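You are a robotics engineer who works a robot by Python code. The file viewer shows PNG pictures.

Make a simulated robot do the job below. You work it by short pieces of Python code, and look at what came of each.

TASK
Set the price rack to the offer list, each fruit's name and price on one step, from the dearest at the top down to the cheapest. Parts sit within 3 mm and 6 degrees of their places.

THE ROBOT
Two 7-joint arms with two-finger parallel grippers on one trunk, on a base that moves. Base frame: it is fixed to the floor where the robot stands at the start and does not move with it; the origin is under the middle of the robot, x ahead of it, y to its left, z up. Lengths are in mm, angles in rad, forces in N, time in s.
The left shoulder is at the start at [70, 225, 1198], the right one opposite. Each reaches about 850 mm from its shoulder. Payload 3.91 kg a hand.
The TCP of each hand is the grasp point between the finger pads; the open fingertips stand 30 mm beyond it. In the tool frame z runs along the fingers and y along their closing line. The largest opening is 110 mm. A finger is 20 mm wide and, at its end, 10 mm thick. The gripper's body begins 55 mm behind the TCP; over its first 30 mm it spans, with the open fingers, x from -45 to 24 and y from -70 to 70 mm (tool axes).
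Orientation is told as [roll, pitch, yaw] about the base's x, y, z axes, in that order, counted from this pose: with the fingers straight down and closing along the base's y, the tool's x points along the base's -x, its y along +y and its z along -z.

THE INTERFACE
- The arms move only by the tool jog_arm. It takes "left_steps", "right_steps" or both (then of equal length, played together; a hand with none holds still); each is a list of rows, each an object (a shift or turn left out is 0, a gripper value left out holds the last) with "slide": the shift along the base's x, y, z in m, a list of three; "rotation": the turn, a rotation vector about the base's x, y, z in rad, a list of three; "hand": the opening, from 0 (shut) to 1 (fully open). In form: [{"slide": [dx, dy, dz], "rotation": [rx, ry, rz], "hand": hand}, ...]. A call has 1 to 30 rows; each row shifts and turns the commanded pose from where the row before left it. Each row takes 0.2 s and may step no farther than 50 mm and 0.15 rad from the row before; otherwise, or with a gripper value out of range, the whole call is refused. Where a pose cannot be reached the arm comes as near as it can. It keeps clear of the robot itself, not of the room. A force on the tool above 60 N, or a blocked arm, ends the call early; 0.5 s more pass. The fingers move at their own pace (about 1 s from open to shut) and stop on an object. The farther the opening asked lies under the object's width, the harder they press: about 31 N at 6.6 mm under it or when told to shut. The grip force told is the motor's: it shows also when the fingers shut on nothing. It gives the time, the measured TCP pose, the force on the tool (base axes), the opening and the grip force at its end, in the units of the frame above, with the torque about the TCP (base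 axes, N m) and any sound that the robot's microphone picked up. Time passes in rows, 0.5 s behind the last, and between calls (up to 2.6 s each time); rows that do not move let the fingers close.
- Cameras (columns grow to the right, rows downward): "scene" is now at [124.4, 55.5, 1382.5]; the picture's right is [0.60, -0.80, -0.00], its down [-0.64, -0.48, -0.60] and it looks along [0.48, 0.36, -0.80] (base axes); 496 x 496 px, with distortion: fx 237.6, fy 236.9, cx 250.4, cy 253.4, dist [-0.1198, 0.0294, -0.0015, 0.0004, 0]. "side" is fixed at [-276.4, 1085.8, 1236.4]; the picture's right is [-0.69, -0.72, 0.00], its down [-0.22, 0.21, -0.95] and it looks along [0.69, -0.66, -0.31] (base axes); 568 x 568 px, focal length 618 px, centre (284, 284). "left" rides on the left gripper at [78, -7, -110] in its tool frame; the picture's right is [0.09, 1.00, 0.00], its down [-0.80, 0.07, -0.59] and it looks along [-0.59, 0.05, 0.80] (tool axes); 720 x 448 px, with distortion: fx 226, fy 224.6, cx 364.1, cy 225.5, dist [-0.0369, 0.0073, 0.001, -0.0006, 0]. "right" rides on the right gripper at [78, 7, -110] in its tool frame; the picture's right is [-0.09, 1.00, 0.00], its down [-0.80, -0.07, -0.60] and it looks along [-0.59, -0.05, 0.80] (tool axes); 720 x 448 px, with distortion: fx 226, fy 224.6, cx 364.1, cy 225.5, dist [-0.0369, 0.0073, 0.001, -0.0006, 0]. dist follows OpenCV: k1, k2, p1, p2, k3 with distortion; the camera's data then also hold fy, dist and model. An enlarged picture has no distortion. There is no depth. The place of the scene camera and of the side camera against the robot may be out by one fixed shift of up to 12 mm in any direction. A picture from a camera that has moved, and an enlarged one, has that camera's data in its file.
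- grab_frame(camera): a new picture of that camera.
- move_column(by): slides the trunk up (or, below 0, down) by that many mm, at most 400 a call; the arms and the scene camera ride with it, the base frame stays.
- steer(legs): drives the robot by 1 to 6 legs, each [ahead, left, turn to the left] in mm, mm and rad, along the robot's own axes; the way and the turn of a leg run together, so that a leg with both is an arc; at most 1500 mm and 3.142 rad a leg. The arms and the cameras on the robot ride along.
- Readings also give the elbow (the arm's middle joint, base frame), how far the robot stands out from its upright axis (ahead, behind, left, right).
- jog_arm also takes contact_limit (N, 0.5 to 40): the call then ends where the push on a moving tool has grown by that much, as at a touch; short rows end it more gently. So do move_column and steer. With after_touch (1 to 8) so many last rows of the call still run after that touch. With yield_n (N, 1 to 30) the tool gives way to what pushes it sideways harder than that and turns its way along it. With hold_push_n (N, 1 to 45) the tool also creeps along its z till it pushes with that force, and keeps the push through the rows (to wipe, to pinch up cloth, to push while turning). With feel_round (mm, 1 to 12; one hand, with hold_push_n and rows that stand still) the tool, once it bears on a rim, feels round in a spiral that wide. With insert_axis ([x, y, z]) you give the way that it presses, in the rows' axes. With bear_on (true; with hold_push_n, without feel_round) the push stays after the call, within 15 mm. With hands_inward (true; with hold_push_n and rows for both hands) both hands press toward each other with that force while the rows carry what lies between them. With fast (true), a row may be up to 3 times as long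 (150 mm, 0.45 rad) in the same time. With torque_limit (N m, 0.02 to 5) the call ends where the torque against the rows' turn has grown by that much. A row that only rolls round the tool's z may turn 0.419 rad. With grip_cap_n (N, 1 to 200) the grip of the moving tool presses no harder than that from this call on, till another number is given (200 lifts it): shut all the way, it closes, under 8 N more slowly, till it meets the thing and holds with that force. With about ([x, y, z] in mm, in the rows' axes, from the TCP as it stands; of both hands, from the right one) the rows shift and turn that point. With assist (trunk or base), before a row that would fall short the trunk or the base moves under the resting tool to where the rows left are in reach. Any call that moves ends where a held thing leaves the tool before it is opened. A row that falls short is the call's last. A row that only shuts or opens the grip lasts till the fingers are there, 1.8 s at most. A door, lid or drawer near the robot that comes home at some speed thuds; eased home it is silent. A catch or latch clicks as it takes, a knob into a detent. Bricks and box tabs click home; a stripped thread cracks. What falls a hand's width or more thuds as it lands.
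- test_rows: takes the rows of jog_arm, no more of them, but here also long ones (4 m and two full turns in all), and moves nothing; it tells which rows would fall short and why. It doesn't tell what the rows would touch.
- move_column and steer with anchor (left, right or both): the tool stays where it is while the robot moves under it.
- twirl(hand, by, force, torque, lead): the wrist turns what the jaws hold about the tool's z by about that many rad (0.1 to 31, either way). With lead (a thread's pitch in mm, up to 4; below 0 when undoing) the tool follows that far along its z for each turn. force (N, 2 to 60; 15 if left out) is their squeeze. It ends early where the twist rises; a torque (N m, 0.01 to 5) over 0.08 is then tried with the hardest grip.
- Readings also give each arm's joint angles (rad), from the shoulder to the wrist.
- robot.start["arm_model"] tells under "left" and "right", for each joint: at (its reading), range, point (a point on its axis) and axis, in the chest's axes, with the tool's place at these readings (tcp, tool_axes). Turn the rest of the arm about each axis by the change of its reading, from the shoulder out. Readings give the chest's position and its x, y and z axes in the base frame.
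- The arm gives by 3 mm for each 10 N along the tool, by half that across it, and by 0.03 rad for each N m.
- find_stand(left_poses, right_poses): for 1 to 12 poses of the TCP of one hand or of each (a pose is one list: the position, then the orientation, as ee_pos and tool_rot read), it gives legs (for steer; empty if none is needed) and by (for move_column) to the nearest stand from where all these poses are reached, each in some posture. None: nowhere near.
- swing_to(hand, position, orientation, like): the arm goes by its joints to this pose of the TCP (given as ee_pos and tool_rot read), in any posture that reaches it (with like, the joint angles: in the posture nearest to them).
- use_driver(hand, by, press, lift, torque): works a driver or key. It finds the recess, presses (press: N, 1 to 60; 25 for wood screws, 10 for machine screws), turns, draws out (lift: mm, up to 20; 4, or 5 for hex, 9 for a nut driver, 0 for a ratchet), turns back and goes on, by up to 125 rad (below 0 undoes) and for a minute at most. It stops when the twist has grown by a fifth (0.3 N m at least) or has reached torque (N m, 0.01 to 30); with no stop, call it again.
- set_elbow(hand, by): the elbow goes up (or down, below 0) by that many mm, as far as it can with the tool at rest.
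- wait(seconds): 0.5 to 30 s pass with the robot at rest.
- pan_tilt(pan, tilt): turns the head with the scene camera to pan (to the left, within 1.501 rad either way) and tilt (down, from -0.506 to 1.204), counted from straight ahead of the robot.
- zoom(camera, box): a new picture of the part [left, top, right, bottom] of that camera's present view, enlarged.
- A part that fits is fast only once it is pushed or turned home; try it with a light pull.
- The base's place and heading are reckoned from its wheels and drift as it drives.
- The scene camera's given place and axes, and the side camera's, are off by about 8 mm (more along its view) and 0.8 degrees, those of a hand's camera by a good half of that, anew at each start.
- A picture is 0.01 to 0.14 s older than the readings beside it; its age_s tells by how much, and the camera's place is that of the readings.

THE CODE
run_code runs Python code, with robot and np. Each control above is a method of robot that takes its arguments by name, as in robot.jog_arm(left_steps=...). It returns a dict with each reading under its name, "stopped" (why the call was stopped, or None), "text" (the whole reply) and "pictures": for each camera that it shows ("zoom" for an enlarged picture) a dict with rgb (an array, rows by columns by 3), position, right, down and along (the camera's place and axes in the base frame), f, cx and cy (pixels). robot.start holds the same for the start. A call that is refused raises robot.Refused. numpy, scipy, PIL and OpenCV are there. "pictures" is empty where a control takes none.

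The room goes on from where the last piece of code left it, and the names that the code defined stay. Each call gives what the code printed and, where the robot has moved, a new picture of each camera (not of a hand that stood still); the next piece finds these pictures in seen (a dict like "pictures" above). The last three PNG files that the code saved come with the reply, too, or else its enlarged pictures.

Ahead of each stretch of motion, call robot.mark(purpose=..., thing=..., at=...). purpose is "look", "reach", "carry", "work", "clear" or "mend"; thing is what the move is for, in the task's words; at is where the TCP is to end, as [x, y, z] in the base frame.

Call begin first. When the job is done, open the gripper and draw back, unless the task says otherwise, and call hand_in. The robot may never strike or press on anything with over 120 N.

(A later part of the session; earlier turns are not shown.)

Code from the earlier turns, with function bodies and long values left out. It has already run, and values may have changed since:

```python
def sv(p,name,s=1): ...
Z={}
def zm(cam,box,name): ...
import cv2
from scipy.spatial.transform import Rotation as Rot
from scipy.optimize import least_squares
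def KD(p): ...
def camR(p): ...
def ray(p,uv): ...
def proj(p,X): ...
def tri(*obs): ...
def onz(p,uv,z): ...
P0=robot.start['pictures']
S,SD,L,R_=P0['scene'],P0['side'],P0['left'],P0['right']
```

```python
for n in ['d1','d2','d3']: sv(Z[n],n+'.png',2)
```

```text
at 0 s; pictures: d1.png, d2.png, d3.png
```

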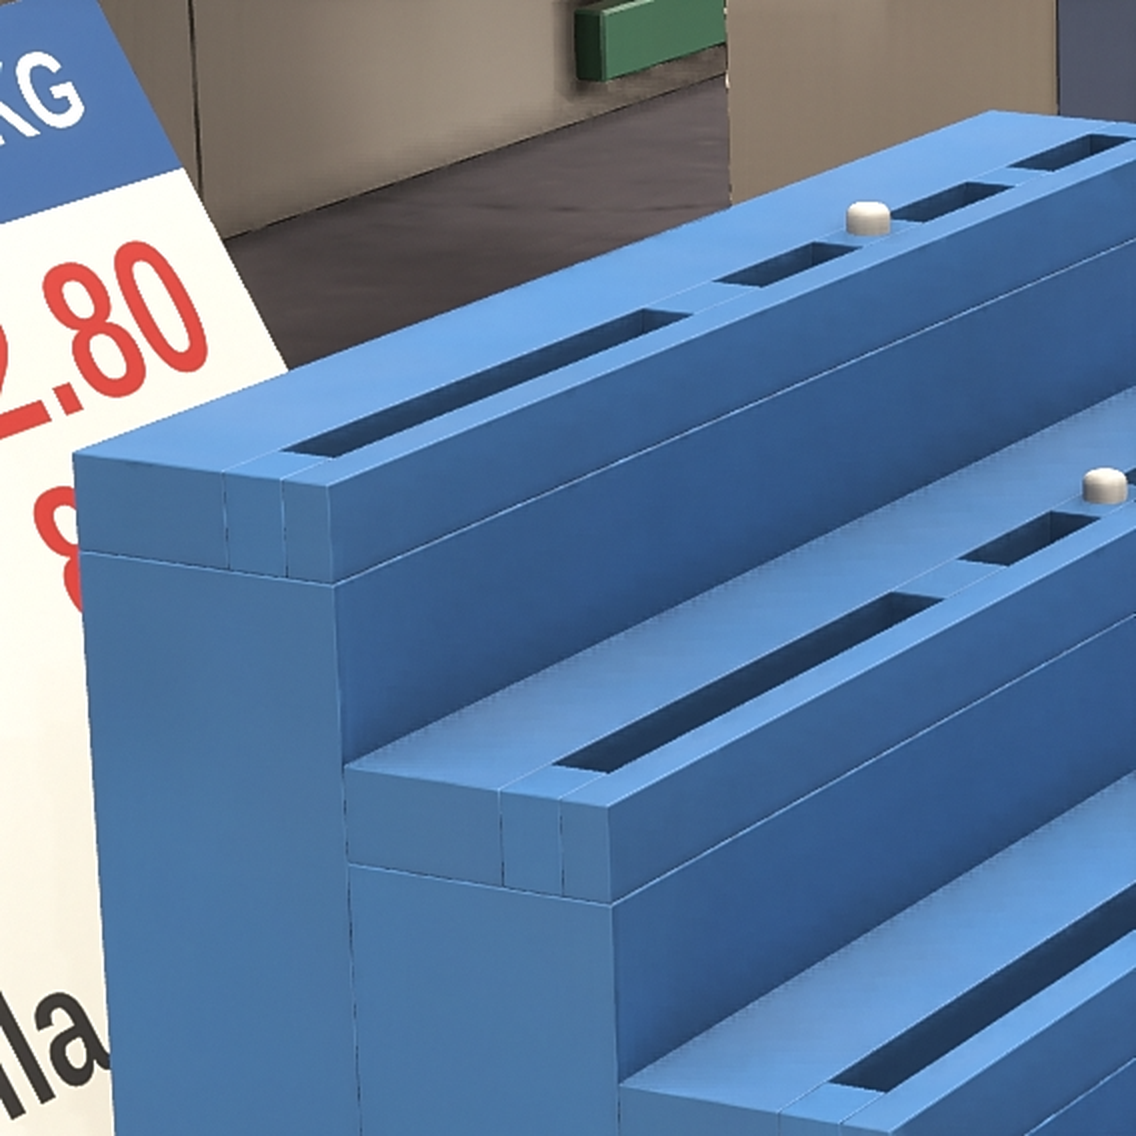

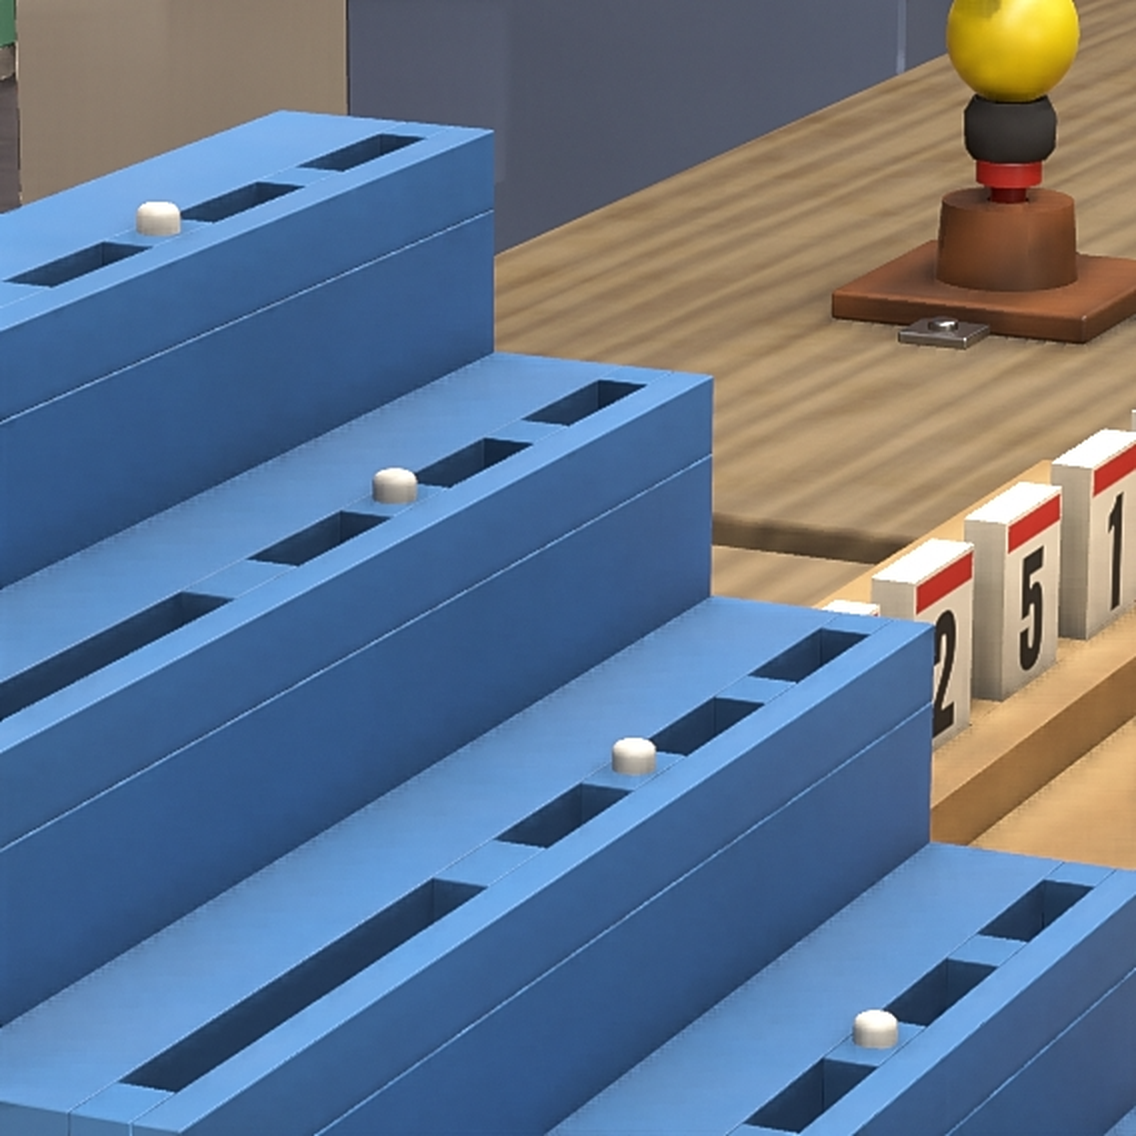

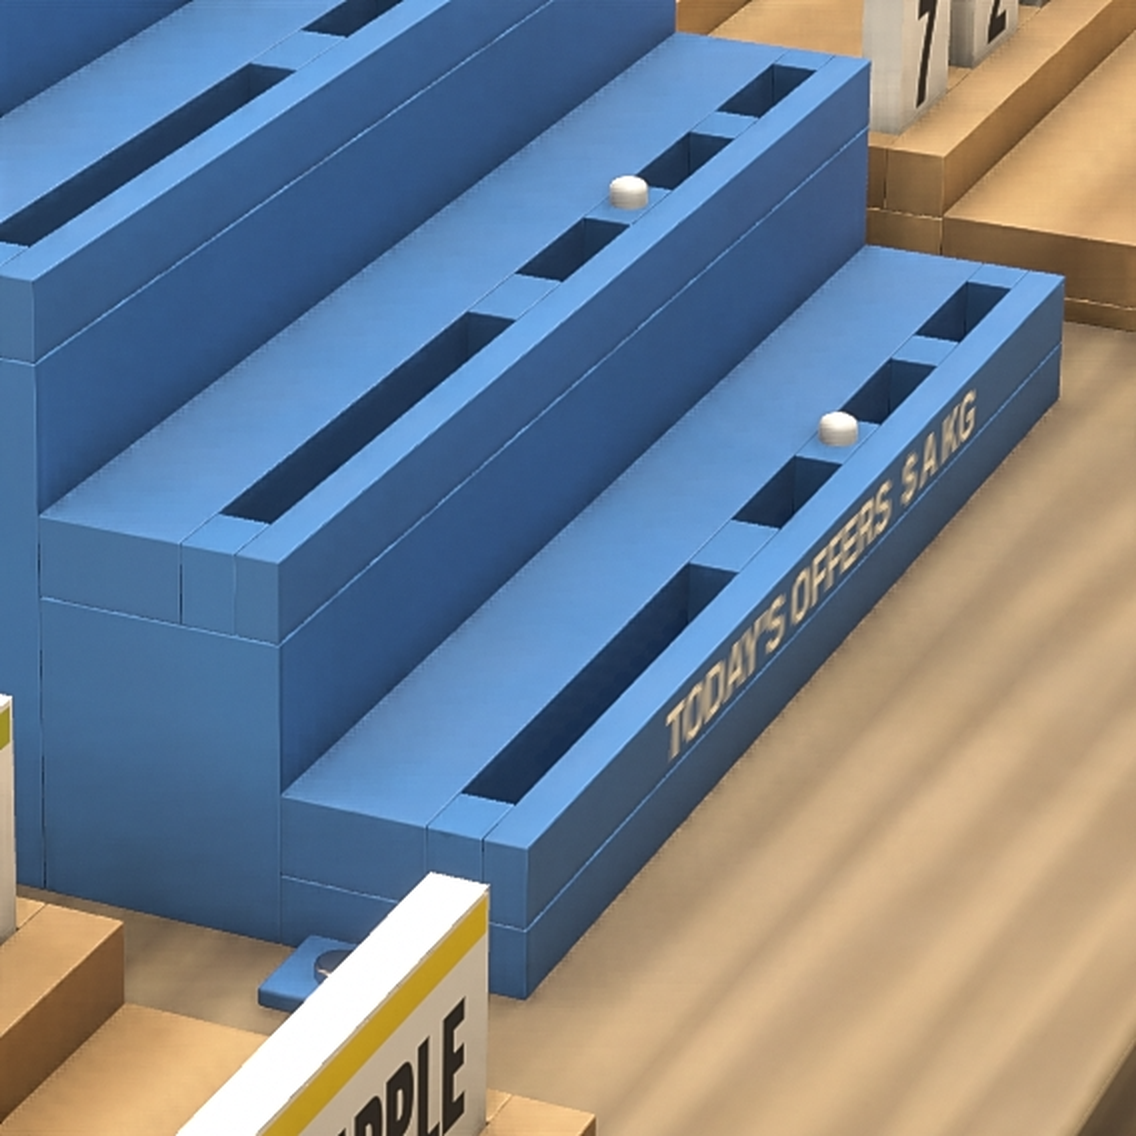

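```python
raw={
's1':"4 FL 244 259;4 BL 341 146;4 0fl 320 248;4 0bl 343 223;4 0fr 778 331;4 0br 795 305;4 1fl 877 349;4 1bl 894 323;3 FL 199 553;3 BL 298 430;3 0fl 274 541;3 0bl 297 514;3 0fr 724 631;3 0br 742 602;3 1fl 822 650;3 1bl 839 621;3 1fr 978 682;2 FL 156 839;2 BL 254 707;2 0fl 230 826;2 0bl 252 797;2 0fr 672 922;2 0br 690 891;2 1fl 769 944;2 1bl 787 912;2 1fr 921 977;2 1br 938 945",
's2':"4 FR 816 369;4 BR 863 233;4 1fl 78 205;4 1bl 94 179;4 1fr 243 236;4 1br 258 208;4 2fl 349 256;4 2bl 363 228;4 2fr 520 287;4 2br 532 258;4 3fl 591 300;4 3bl 603 271;4 3fr 767 332;4 3br 776 302;3 FR 745 695;3 BR 794 545;3 1fl 21 516;3 1bl 38 488;3 1fr 182 551;3 1br 197 520;3 2fl 287 572;3 2bl 301 541;3 2fr 454 606;3 2br 467 575;3 3fl 525 620;3 3bl 537 588;3 3fr 696 655;3 3br 706 622",
's3':"2 FL 196 40;2 0fl 272 28;2 0fr 724 126;2 0br 742 94;1 FL 153 326;1 BL 253 180;1 0fl 228 312;1 0bl 250 279;1 0fr 674 417;1 0br 692 382;1 1fl 771 440;1 1bl 788 405;1 1fr 925 476;1 1br 941 440;0 FL 111 603;0 BL 213 448;0 0fl 185 588;0 0bl 207 554;0 0fr 624 698;0 0br 642 662;0 1fl 719 722;0 1bl 737 686;0 1fr 871 761;0 1br 887 724",
's4':"2 FR 741 268;2 BR 793 102;2 3fl 521 186;2 3bl 533 151;2 3fr 693 224;2 3br 703 187;1 FR 671 579;1 BR 726 404;1 2fl 224 438;1 2bl 239 401;1 2fr 388 476;1 2br 402 439;1 3fl 457 493;1 3bl 470 455;1 3fr 626 533;1 3br 637 494;0 FR 605 882;0 BR 662 695;0 2fl 167 732;0 2bl 182 693;0 2fr 328 774;0 2br 342 734;0 3fl 396 791;0 3bl 409 751;0 3fr 561 834;0 3br 573 794",
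'l1':"0 FL 1160 73;0 FR 90 458;0 0fl 1114 135;0 0bl 1125 183;0 0fr 709 278;0 0br 724 323;0 1fl 628 307;0 1bl 645 351;0 1fr 505 350;0 1br 523 394;0 2fl 428 378;0 2bl 446 420;0 2fr 310 419;0 2br 330 460;0 3fl 261 437;0 3bl 281 477;0 3fr 147 477;0 3br 169 517;1 FL 1215 311;1 FR 116 677;1 0fl 1168 369;1 0bl 1178 417;1 0fr 751 505;1 0br 767 549;1 1fl 667 532;1 1bl 684 575;1 1fr 541 574;1 1br 559 616;1 3fl 291 656;1 3bl 312 695;1 3fr 174 694;1 3br 196 733;2 FL 1273 562;2 0fl 1223 616;2 0bl 1233 661;2 0fr 794 744;2 0br 810 786;2 1fl 709 769;2 1bl 726 810;2 1fr 580 808;2 1br 598 848",
'l2':"2 FR 51 294;2 3fr 111 310;2 3br 134 347;3 FL 1276 213;3 0fl 1222 265;3 0bl 1230 308;3 0fr 767 386;3 0br 782 426;3 1fl 677 410;3 1bl 693 449;3 1fr 539 447;3 1br 557 485;4 FL 1340 499;4 BL 1377 665;4 0fl 1285 545;4 0bl 1293 584;4 0fr 816 655;4 0br 831 690;4 1fl 723 677;4 1bl 739 711;4 1fr 582 711;4 1br 599 743;4 2fl 494 731;4 2bl 512 763;4 2fr 359 764;4 2br 379 795",
'r1':"0 FR 179 436;0 BR 202 638;0 3fr 233 450;0 3br 238 497;0 3fl 391 369;0 3bl 394 417;0 2fr 458 336;0 2br 459 385;0 2fl 627 247;0 2bl 626 301;0 1fr 736 192;0 1br 735 246;0 1fl 922 97;0 1bl 917 153;0 0fr 1042 37;0 0br 1036 94;1 FR 286 655;1 BR 302 849;1 3fr 343 667;1 3br 346 713;1 3fl 508 591;1 3bl 509 637;1 2fr 578 559;1 2br 578 606;1 2fl 755 475;1 2bl 753 525;1 1fr 871 422;1 1br 868 472;1 1fl 1066 330;1 1bl 1059 383;1 0fr 1193 270;1 0br 1184 326;2 FR 400 887;2 2fr 705 795;2 2br 703 839;2 2fl 891 716;2 2bl 887 763;2 1fr 1014 664;2 1br 1008 712;2 1fl 1220 576;2 1bl 1211 626",
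'r2':"2 FR 262 195;2 BR 273 380;2 3fr 321 208;2 3br 323 250;2 3fl 495 133;2 3bl 494 178;3 FR 384 443;3 BR 387 616;3 3fr 444 454;3 3br 444 495;3 3fl 627 385;3 3bl 624 427;3 2fr 704 356;3 2br 702 398;3 2fl 902 280;3 2bl 896 325;3 1fr 1032 232;3 1br 1025 277;3 1fl 1251 149;3 1bl 1239 197;4 FR 513 706;4 BR 508 866;4 3fr 576 717;4 3br 574 753;4 3fl 768 653;4 3bl 764 691;4 2fr 849 627;4 2br 844 665;4 2fl 1059 555;4 2bl 1050 597;4 1fr 1196 511;4 1br 1185 553;4 1fl 1428 434;4 1bl 1412 480",
'd1':"4 FL 329 486;4 BL 73 453;4 BR 991 111;4 0bl 281 452;4 0fl 333 458;4 0br 643 309;4 0fr 693 314;4 1bl 713 281;4 1fl 762 286;4 1br 813 242;4 1fr 860 247;3 FL 609 807;3 BL 345 767;3 0bl 552 766;3 0fl 608 773;3 0br 892 592;3 0fr 945 599",
'd2':"4 FR 494 130;4 BR 282 111;4 3bl 298 166;4 3fl 346 170;4 3br 381 134;4 3fr 427 138;3 FR 713 376;3 BR 494 351;2 FR 934 624;2 BR 711 596",
'd3':"1 FL 279 562;1 BL 41 515;1 FR 868 60;1 0bl 219 514;1 0fl 270 523;1 0br 468 312;1 0fr 516 319;0 FL 527 849;0 BL 283 796;0 FR 1063 277;0 BR 866 245;0 0bl 462 793;0 0fl 515 804;0 0br 689 563;0 0fr 738 572"}
CN={'s':'scene','l':'left','r':'right','d':'side'}
OBS=[]
for n,t in raw.items():
    for e in t.split(';'):
        k,f,u,v=e.split(); OBS.append((n,int(k),f,float(u)/2,float(v)/2))
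# rack params: x,y,z,yaw, W, run, rise, sf, sb, 8 slot edges
def rack_local(q,k,f):
    W,run,rise,sf,sb=q[4:9]; e=q[9:17]
    if f[0] in 'FB': a=0 if f[1]=='L' else W; b=0 if f[0]=='F' else run
    else: j=int(f[0]); a=e[2*j+(f[2]=='r')]; b=sf if f[1]=='f' else sb
    return np.array([a,b+k*run,k*rise])
def frameR(yaw):
    return np.array([[np.sin(yaw),np.cos(yaw),0],[-np.cos(yaw),np.sin(yaw),0],[0,0,1.]]) # columns a,b,z
def corr(p,c):
    Rm=camR(p); q=dict(p)
    q['position']=np.array(p['position'])+Rm.T@c[:3]
    R2=Rot.from_rotvec(c[3:6]).as_matrix().T@Rm
    q['right'],q['down'],q['along']=R2
    return q
cams=['scene','side','left','right']
sig={'scene':[7,7,9,.009,.009,.009],'side':[7,7,9,.009,.009,.009],'left':[2.5,2.5,3.5,.005,.005,.005],'right':[2.5,2.5,3.5,.005,.005,.005]}
def res(x):
    q=x[:17]; C={c:x[17+6*i:23+6*i] for i,c in enumerate(cams)}
    out=[]
    for n in raw:
        o=[e for e in OBS if e[0]==n]
        X=np.array([rack_local(q,e[1],e[2]) for e in o])@frameR(q[3]).T+q[:3]
        out.append((proj(corr(Z[n],C[CN[n[0]]]),X)-np.array([e[3:] for e in o])).ravel()/0.5)
    for c in cams: out.append(C[c]/sig[c])
    return np.concatenate(out)
x0=np.r_[280,490,835,0.38,270,46,46,8,18,10,110,130,160,180,210,225,255,np.zeros(24)]
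s=least_squares(res,x0,x_scale='jac'); X0=s.x
print(s.x[:17],s.x[3]); print(np.c_[s.x[17:].reshape(4,6)[:,:3],np.degrees(s.x[17:].reshape(4,6)[:,3:])]); print(np.sqrt(np.mean(s.fun[:-24]**2))*0.5, np.abs(s.fun).max())
print(np.sqrt(np.diag(np.linalg.inv(s.jac.T@s.jac)))[:17])
```

```text
[263.98 523.26 834.94   0.36 308.96  47.74  45.15   8.75  19.04  14.38 124.88 148.1  184.82 208.04 244.83 259.98 296.72] 0.36272927077352846
[[-11.37  -6.3   13.58  -0.46   0.78  -0.22]
 [ -2.68  -1.04  -6.78  -0.13   0.05   0.22]
 [ -1.42  -0.04  -2.11  -0.57  -0.13   0.24]
 [ -0.97   0.     1.9   -0.01   0.35  -0.33]]
0.44726965100418825 3.5827592074136874
[2.02 2.08 3.33 0.   1.67 0.26 0.25 0.06 0.11 0.1  0.68 0.8  1.   1.13 1.32 1.4  1.6 ]
at 0 s; pictures: none, as the robot has not moved
```

```python
zm('scene',[265,222,355,322],'s5'); zm('scene',[330,238,420,338],'s6')
zm('right',[370,40,500,190],'r3');zm('right',[275,85,405,235],'r4')
zm('left',[40,90,240,240],'l3')
zm('side',[315,220,445,330],'d4')
zm('side',[45,335,205,495],'d5');zm('side',[175,355,325,505],'d6');zm('side',[110,400,270,560],'d7')
zm('left',[400,0,600,150],'l4');zm('scene',[48,175,158,275],'s7')
for n in ['s5','s6','d4']: sv(Z[n],n+'.png',2)
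```

```text
at 0 s; pictures: s5.png, s6.png, d4.png
```

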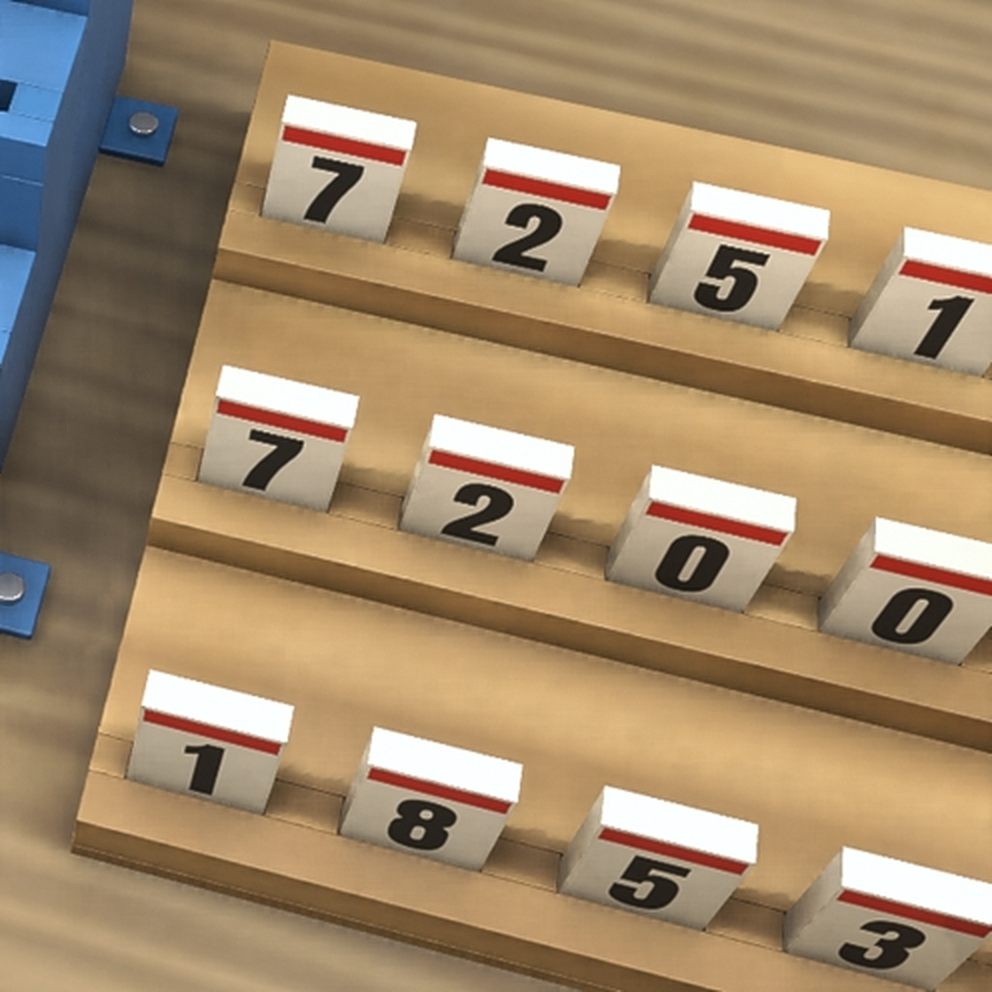

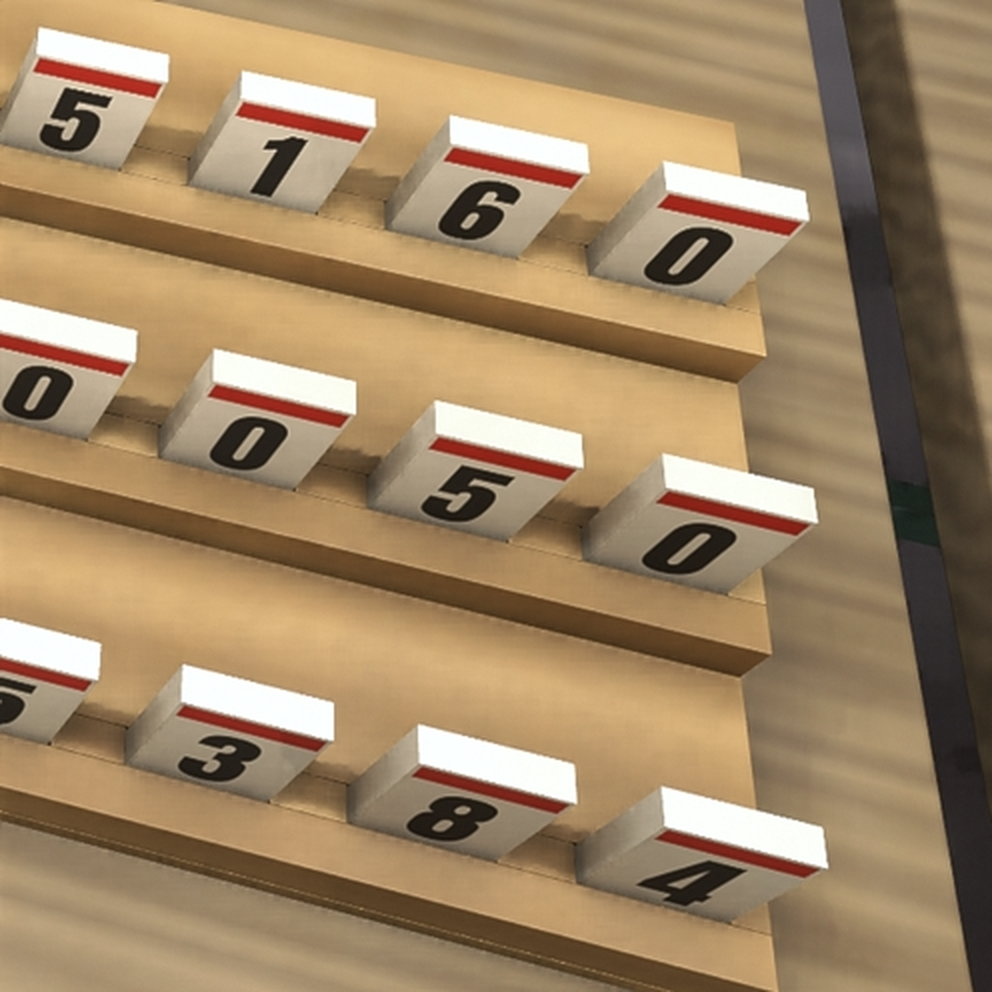

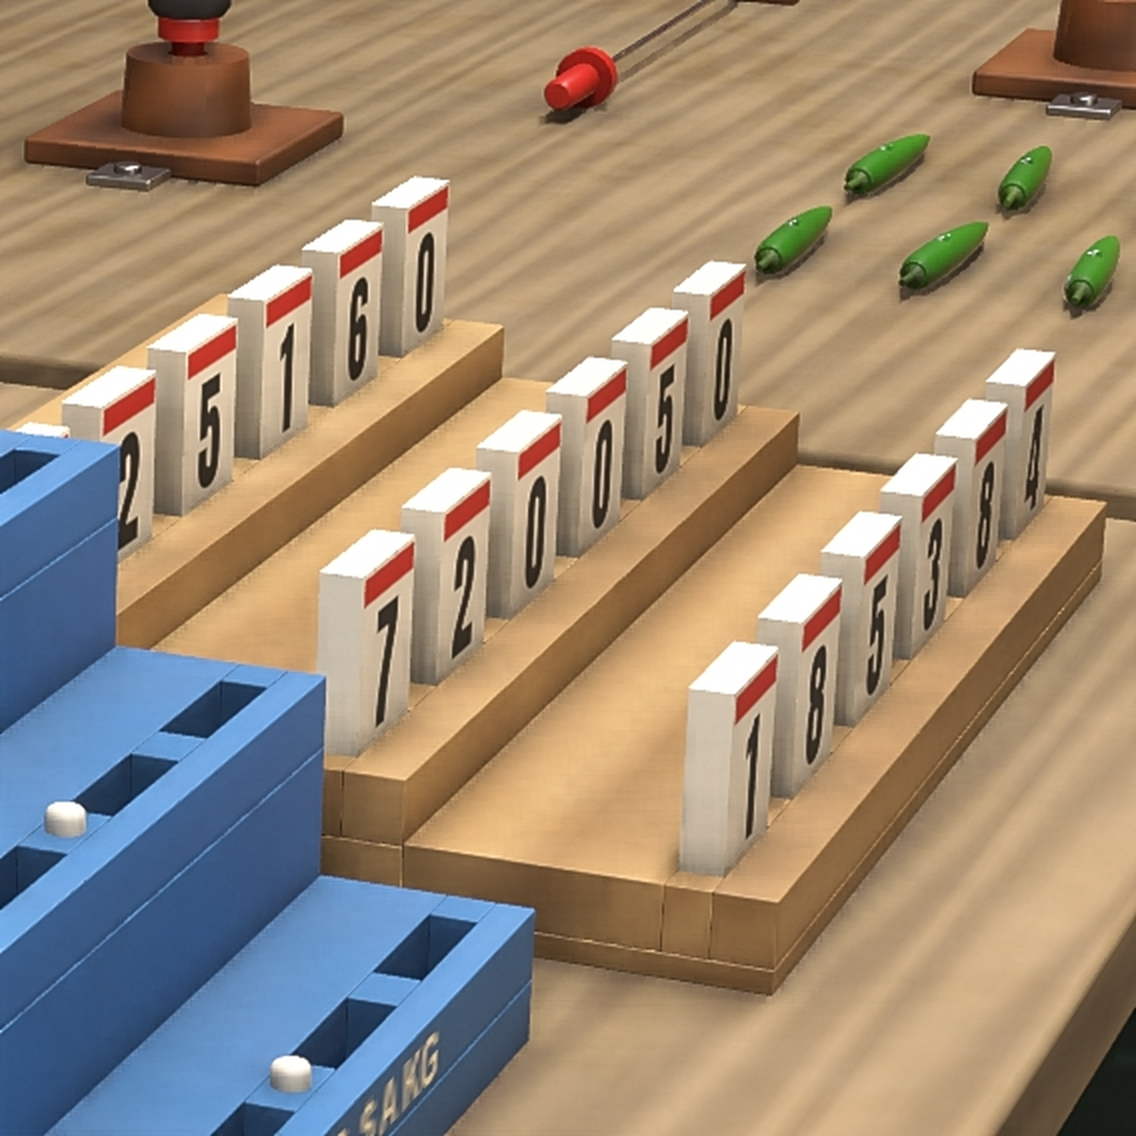

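```python
for n in ['r3','r4','l4']: sv(Z[n],n+'.png',2)
```

```text
at 0 s; pictures: r3.png, r4.png, l4.png
```

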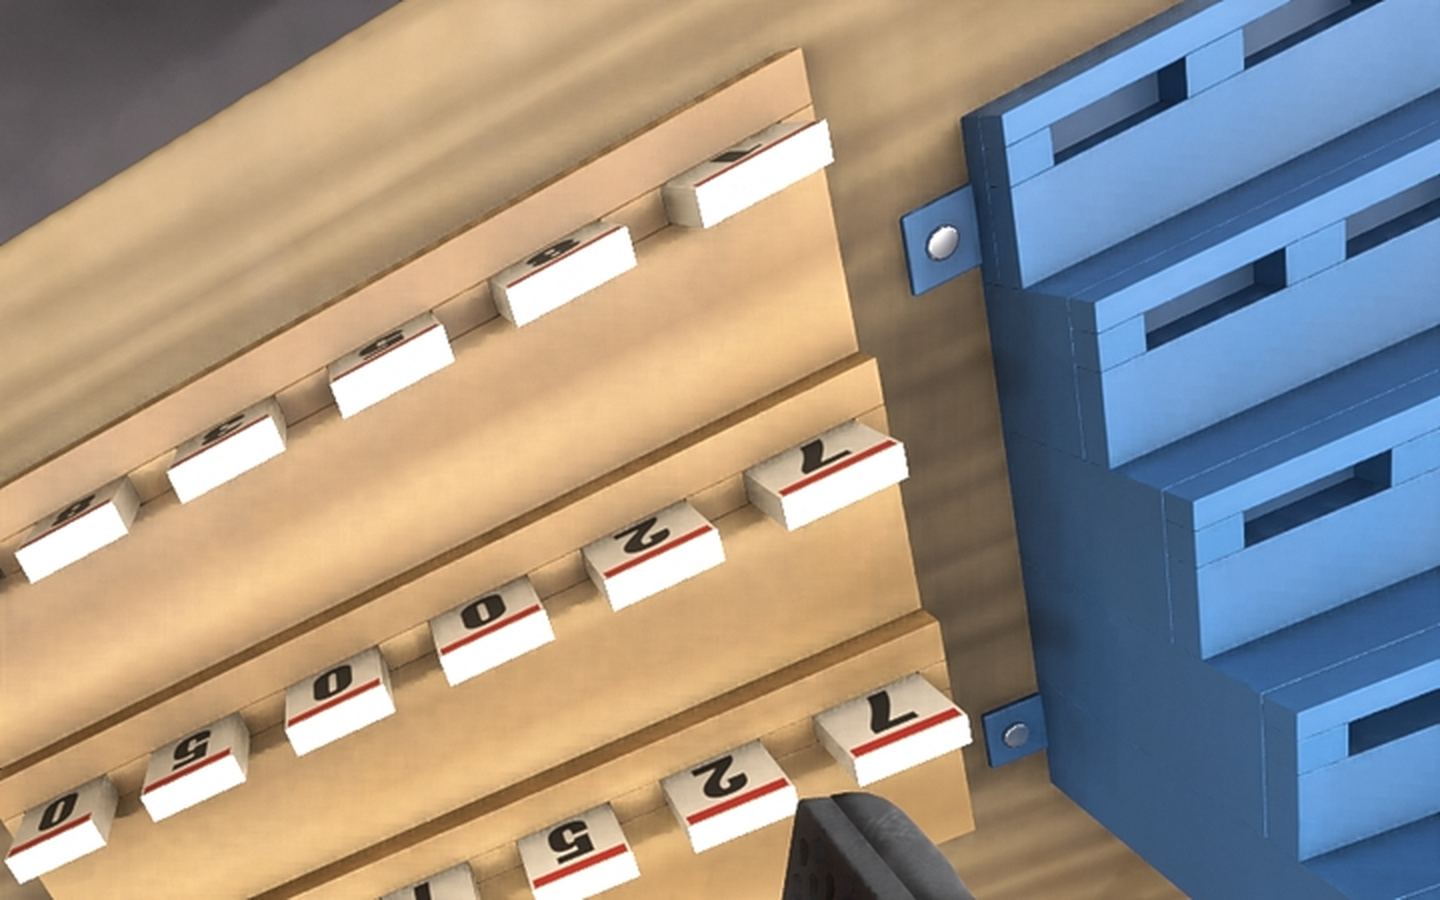

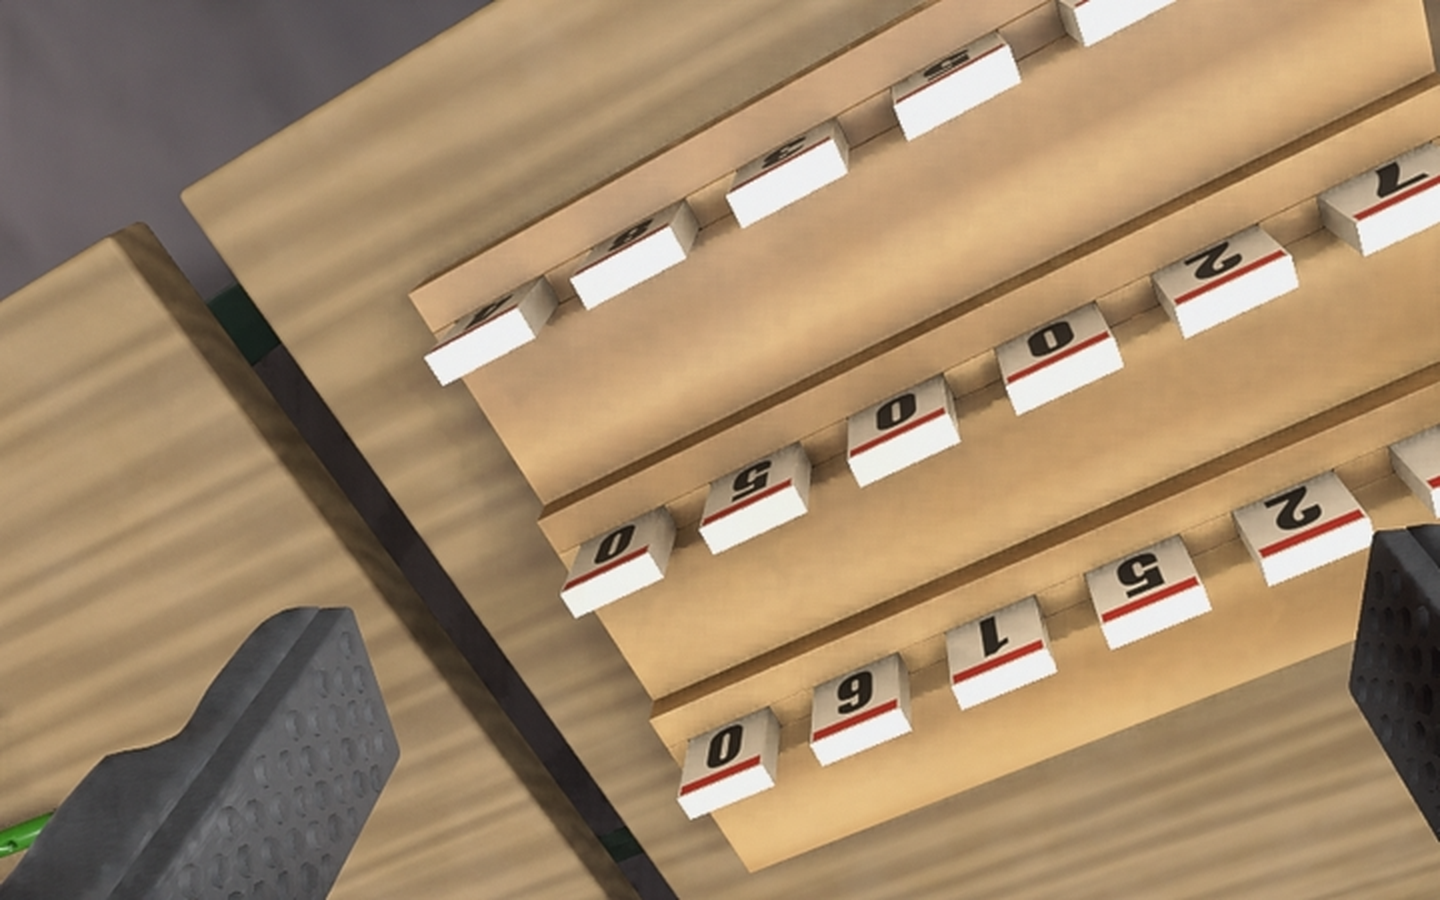

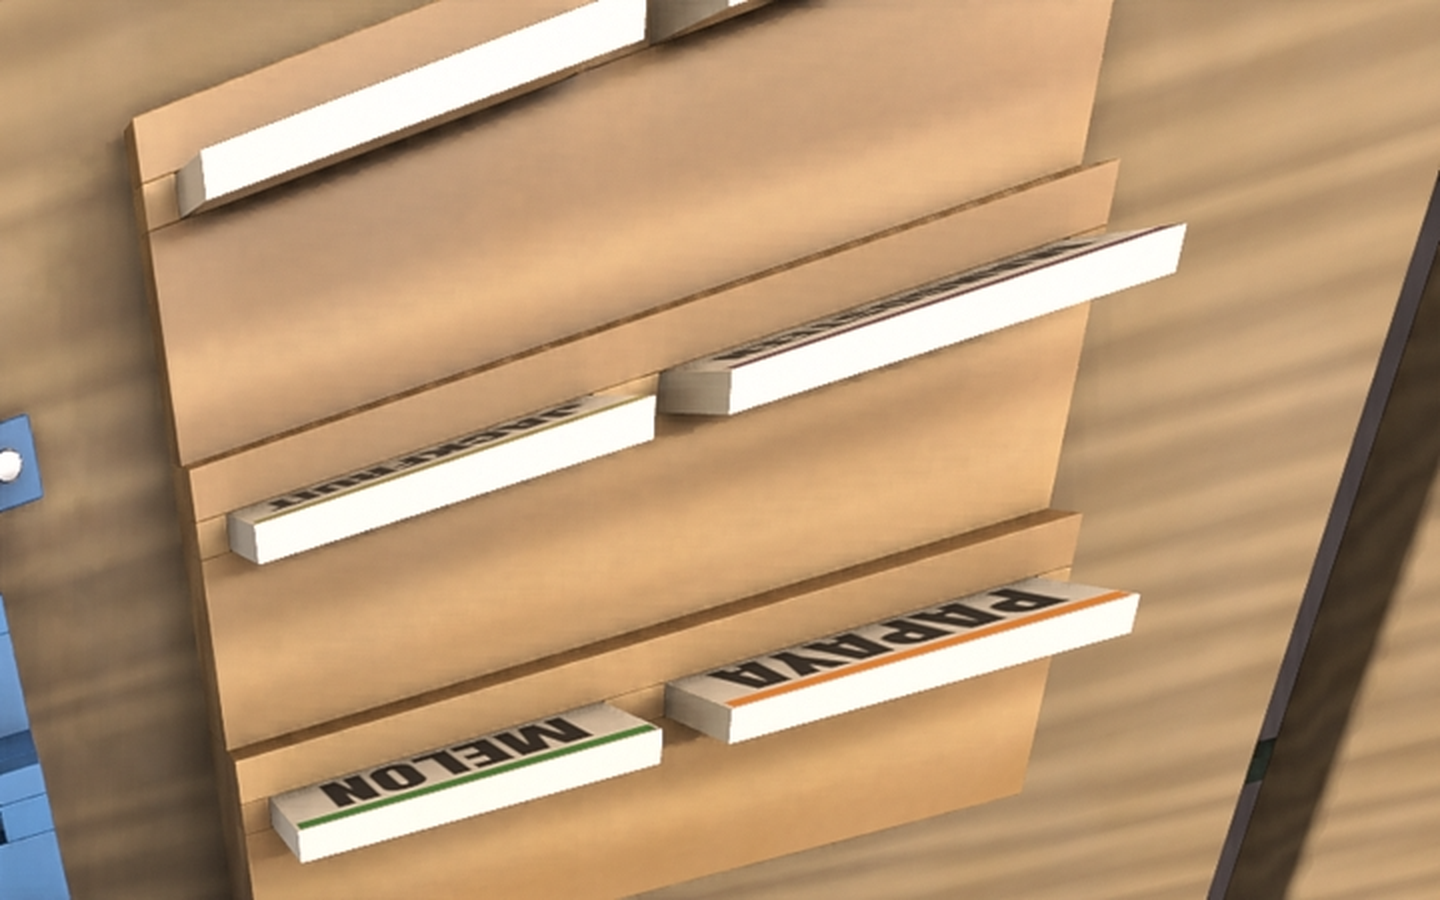

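```python
for n in ['d5','d6','s7']: sv(Z[n],n+'.png',2)
```

```text
at 0 s; pictures: d5.png, d6.png, s7.png
```

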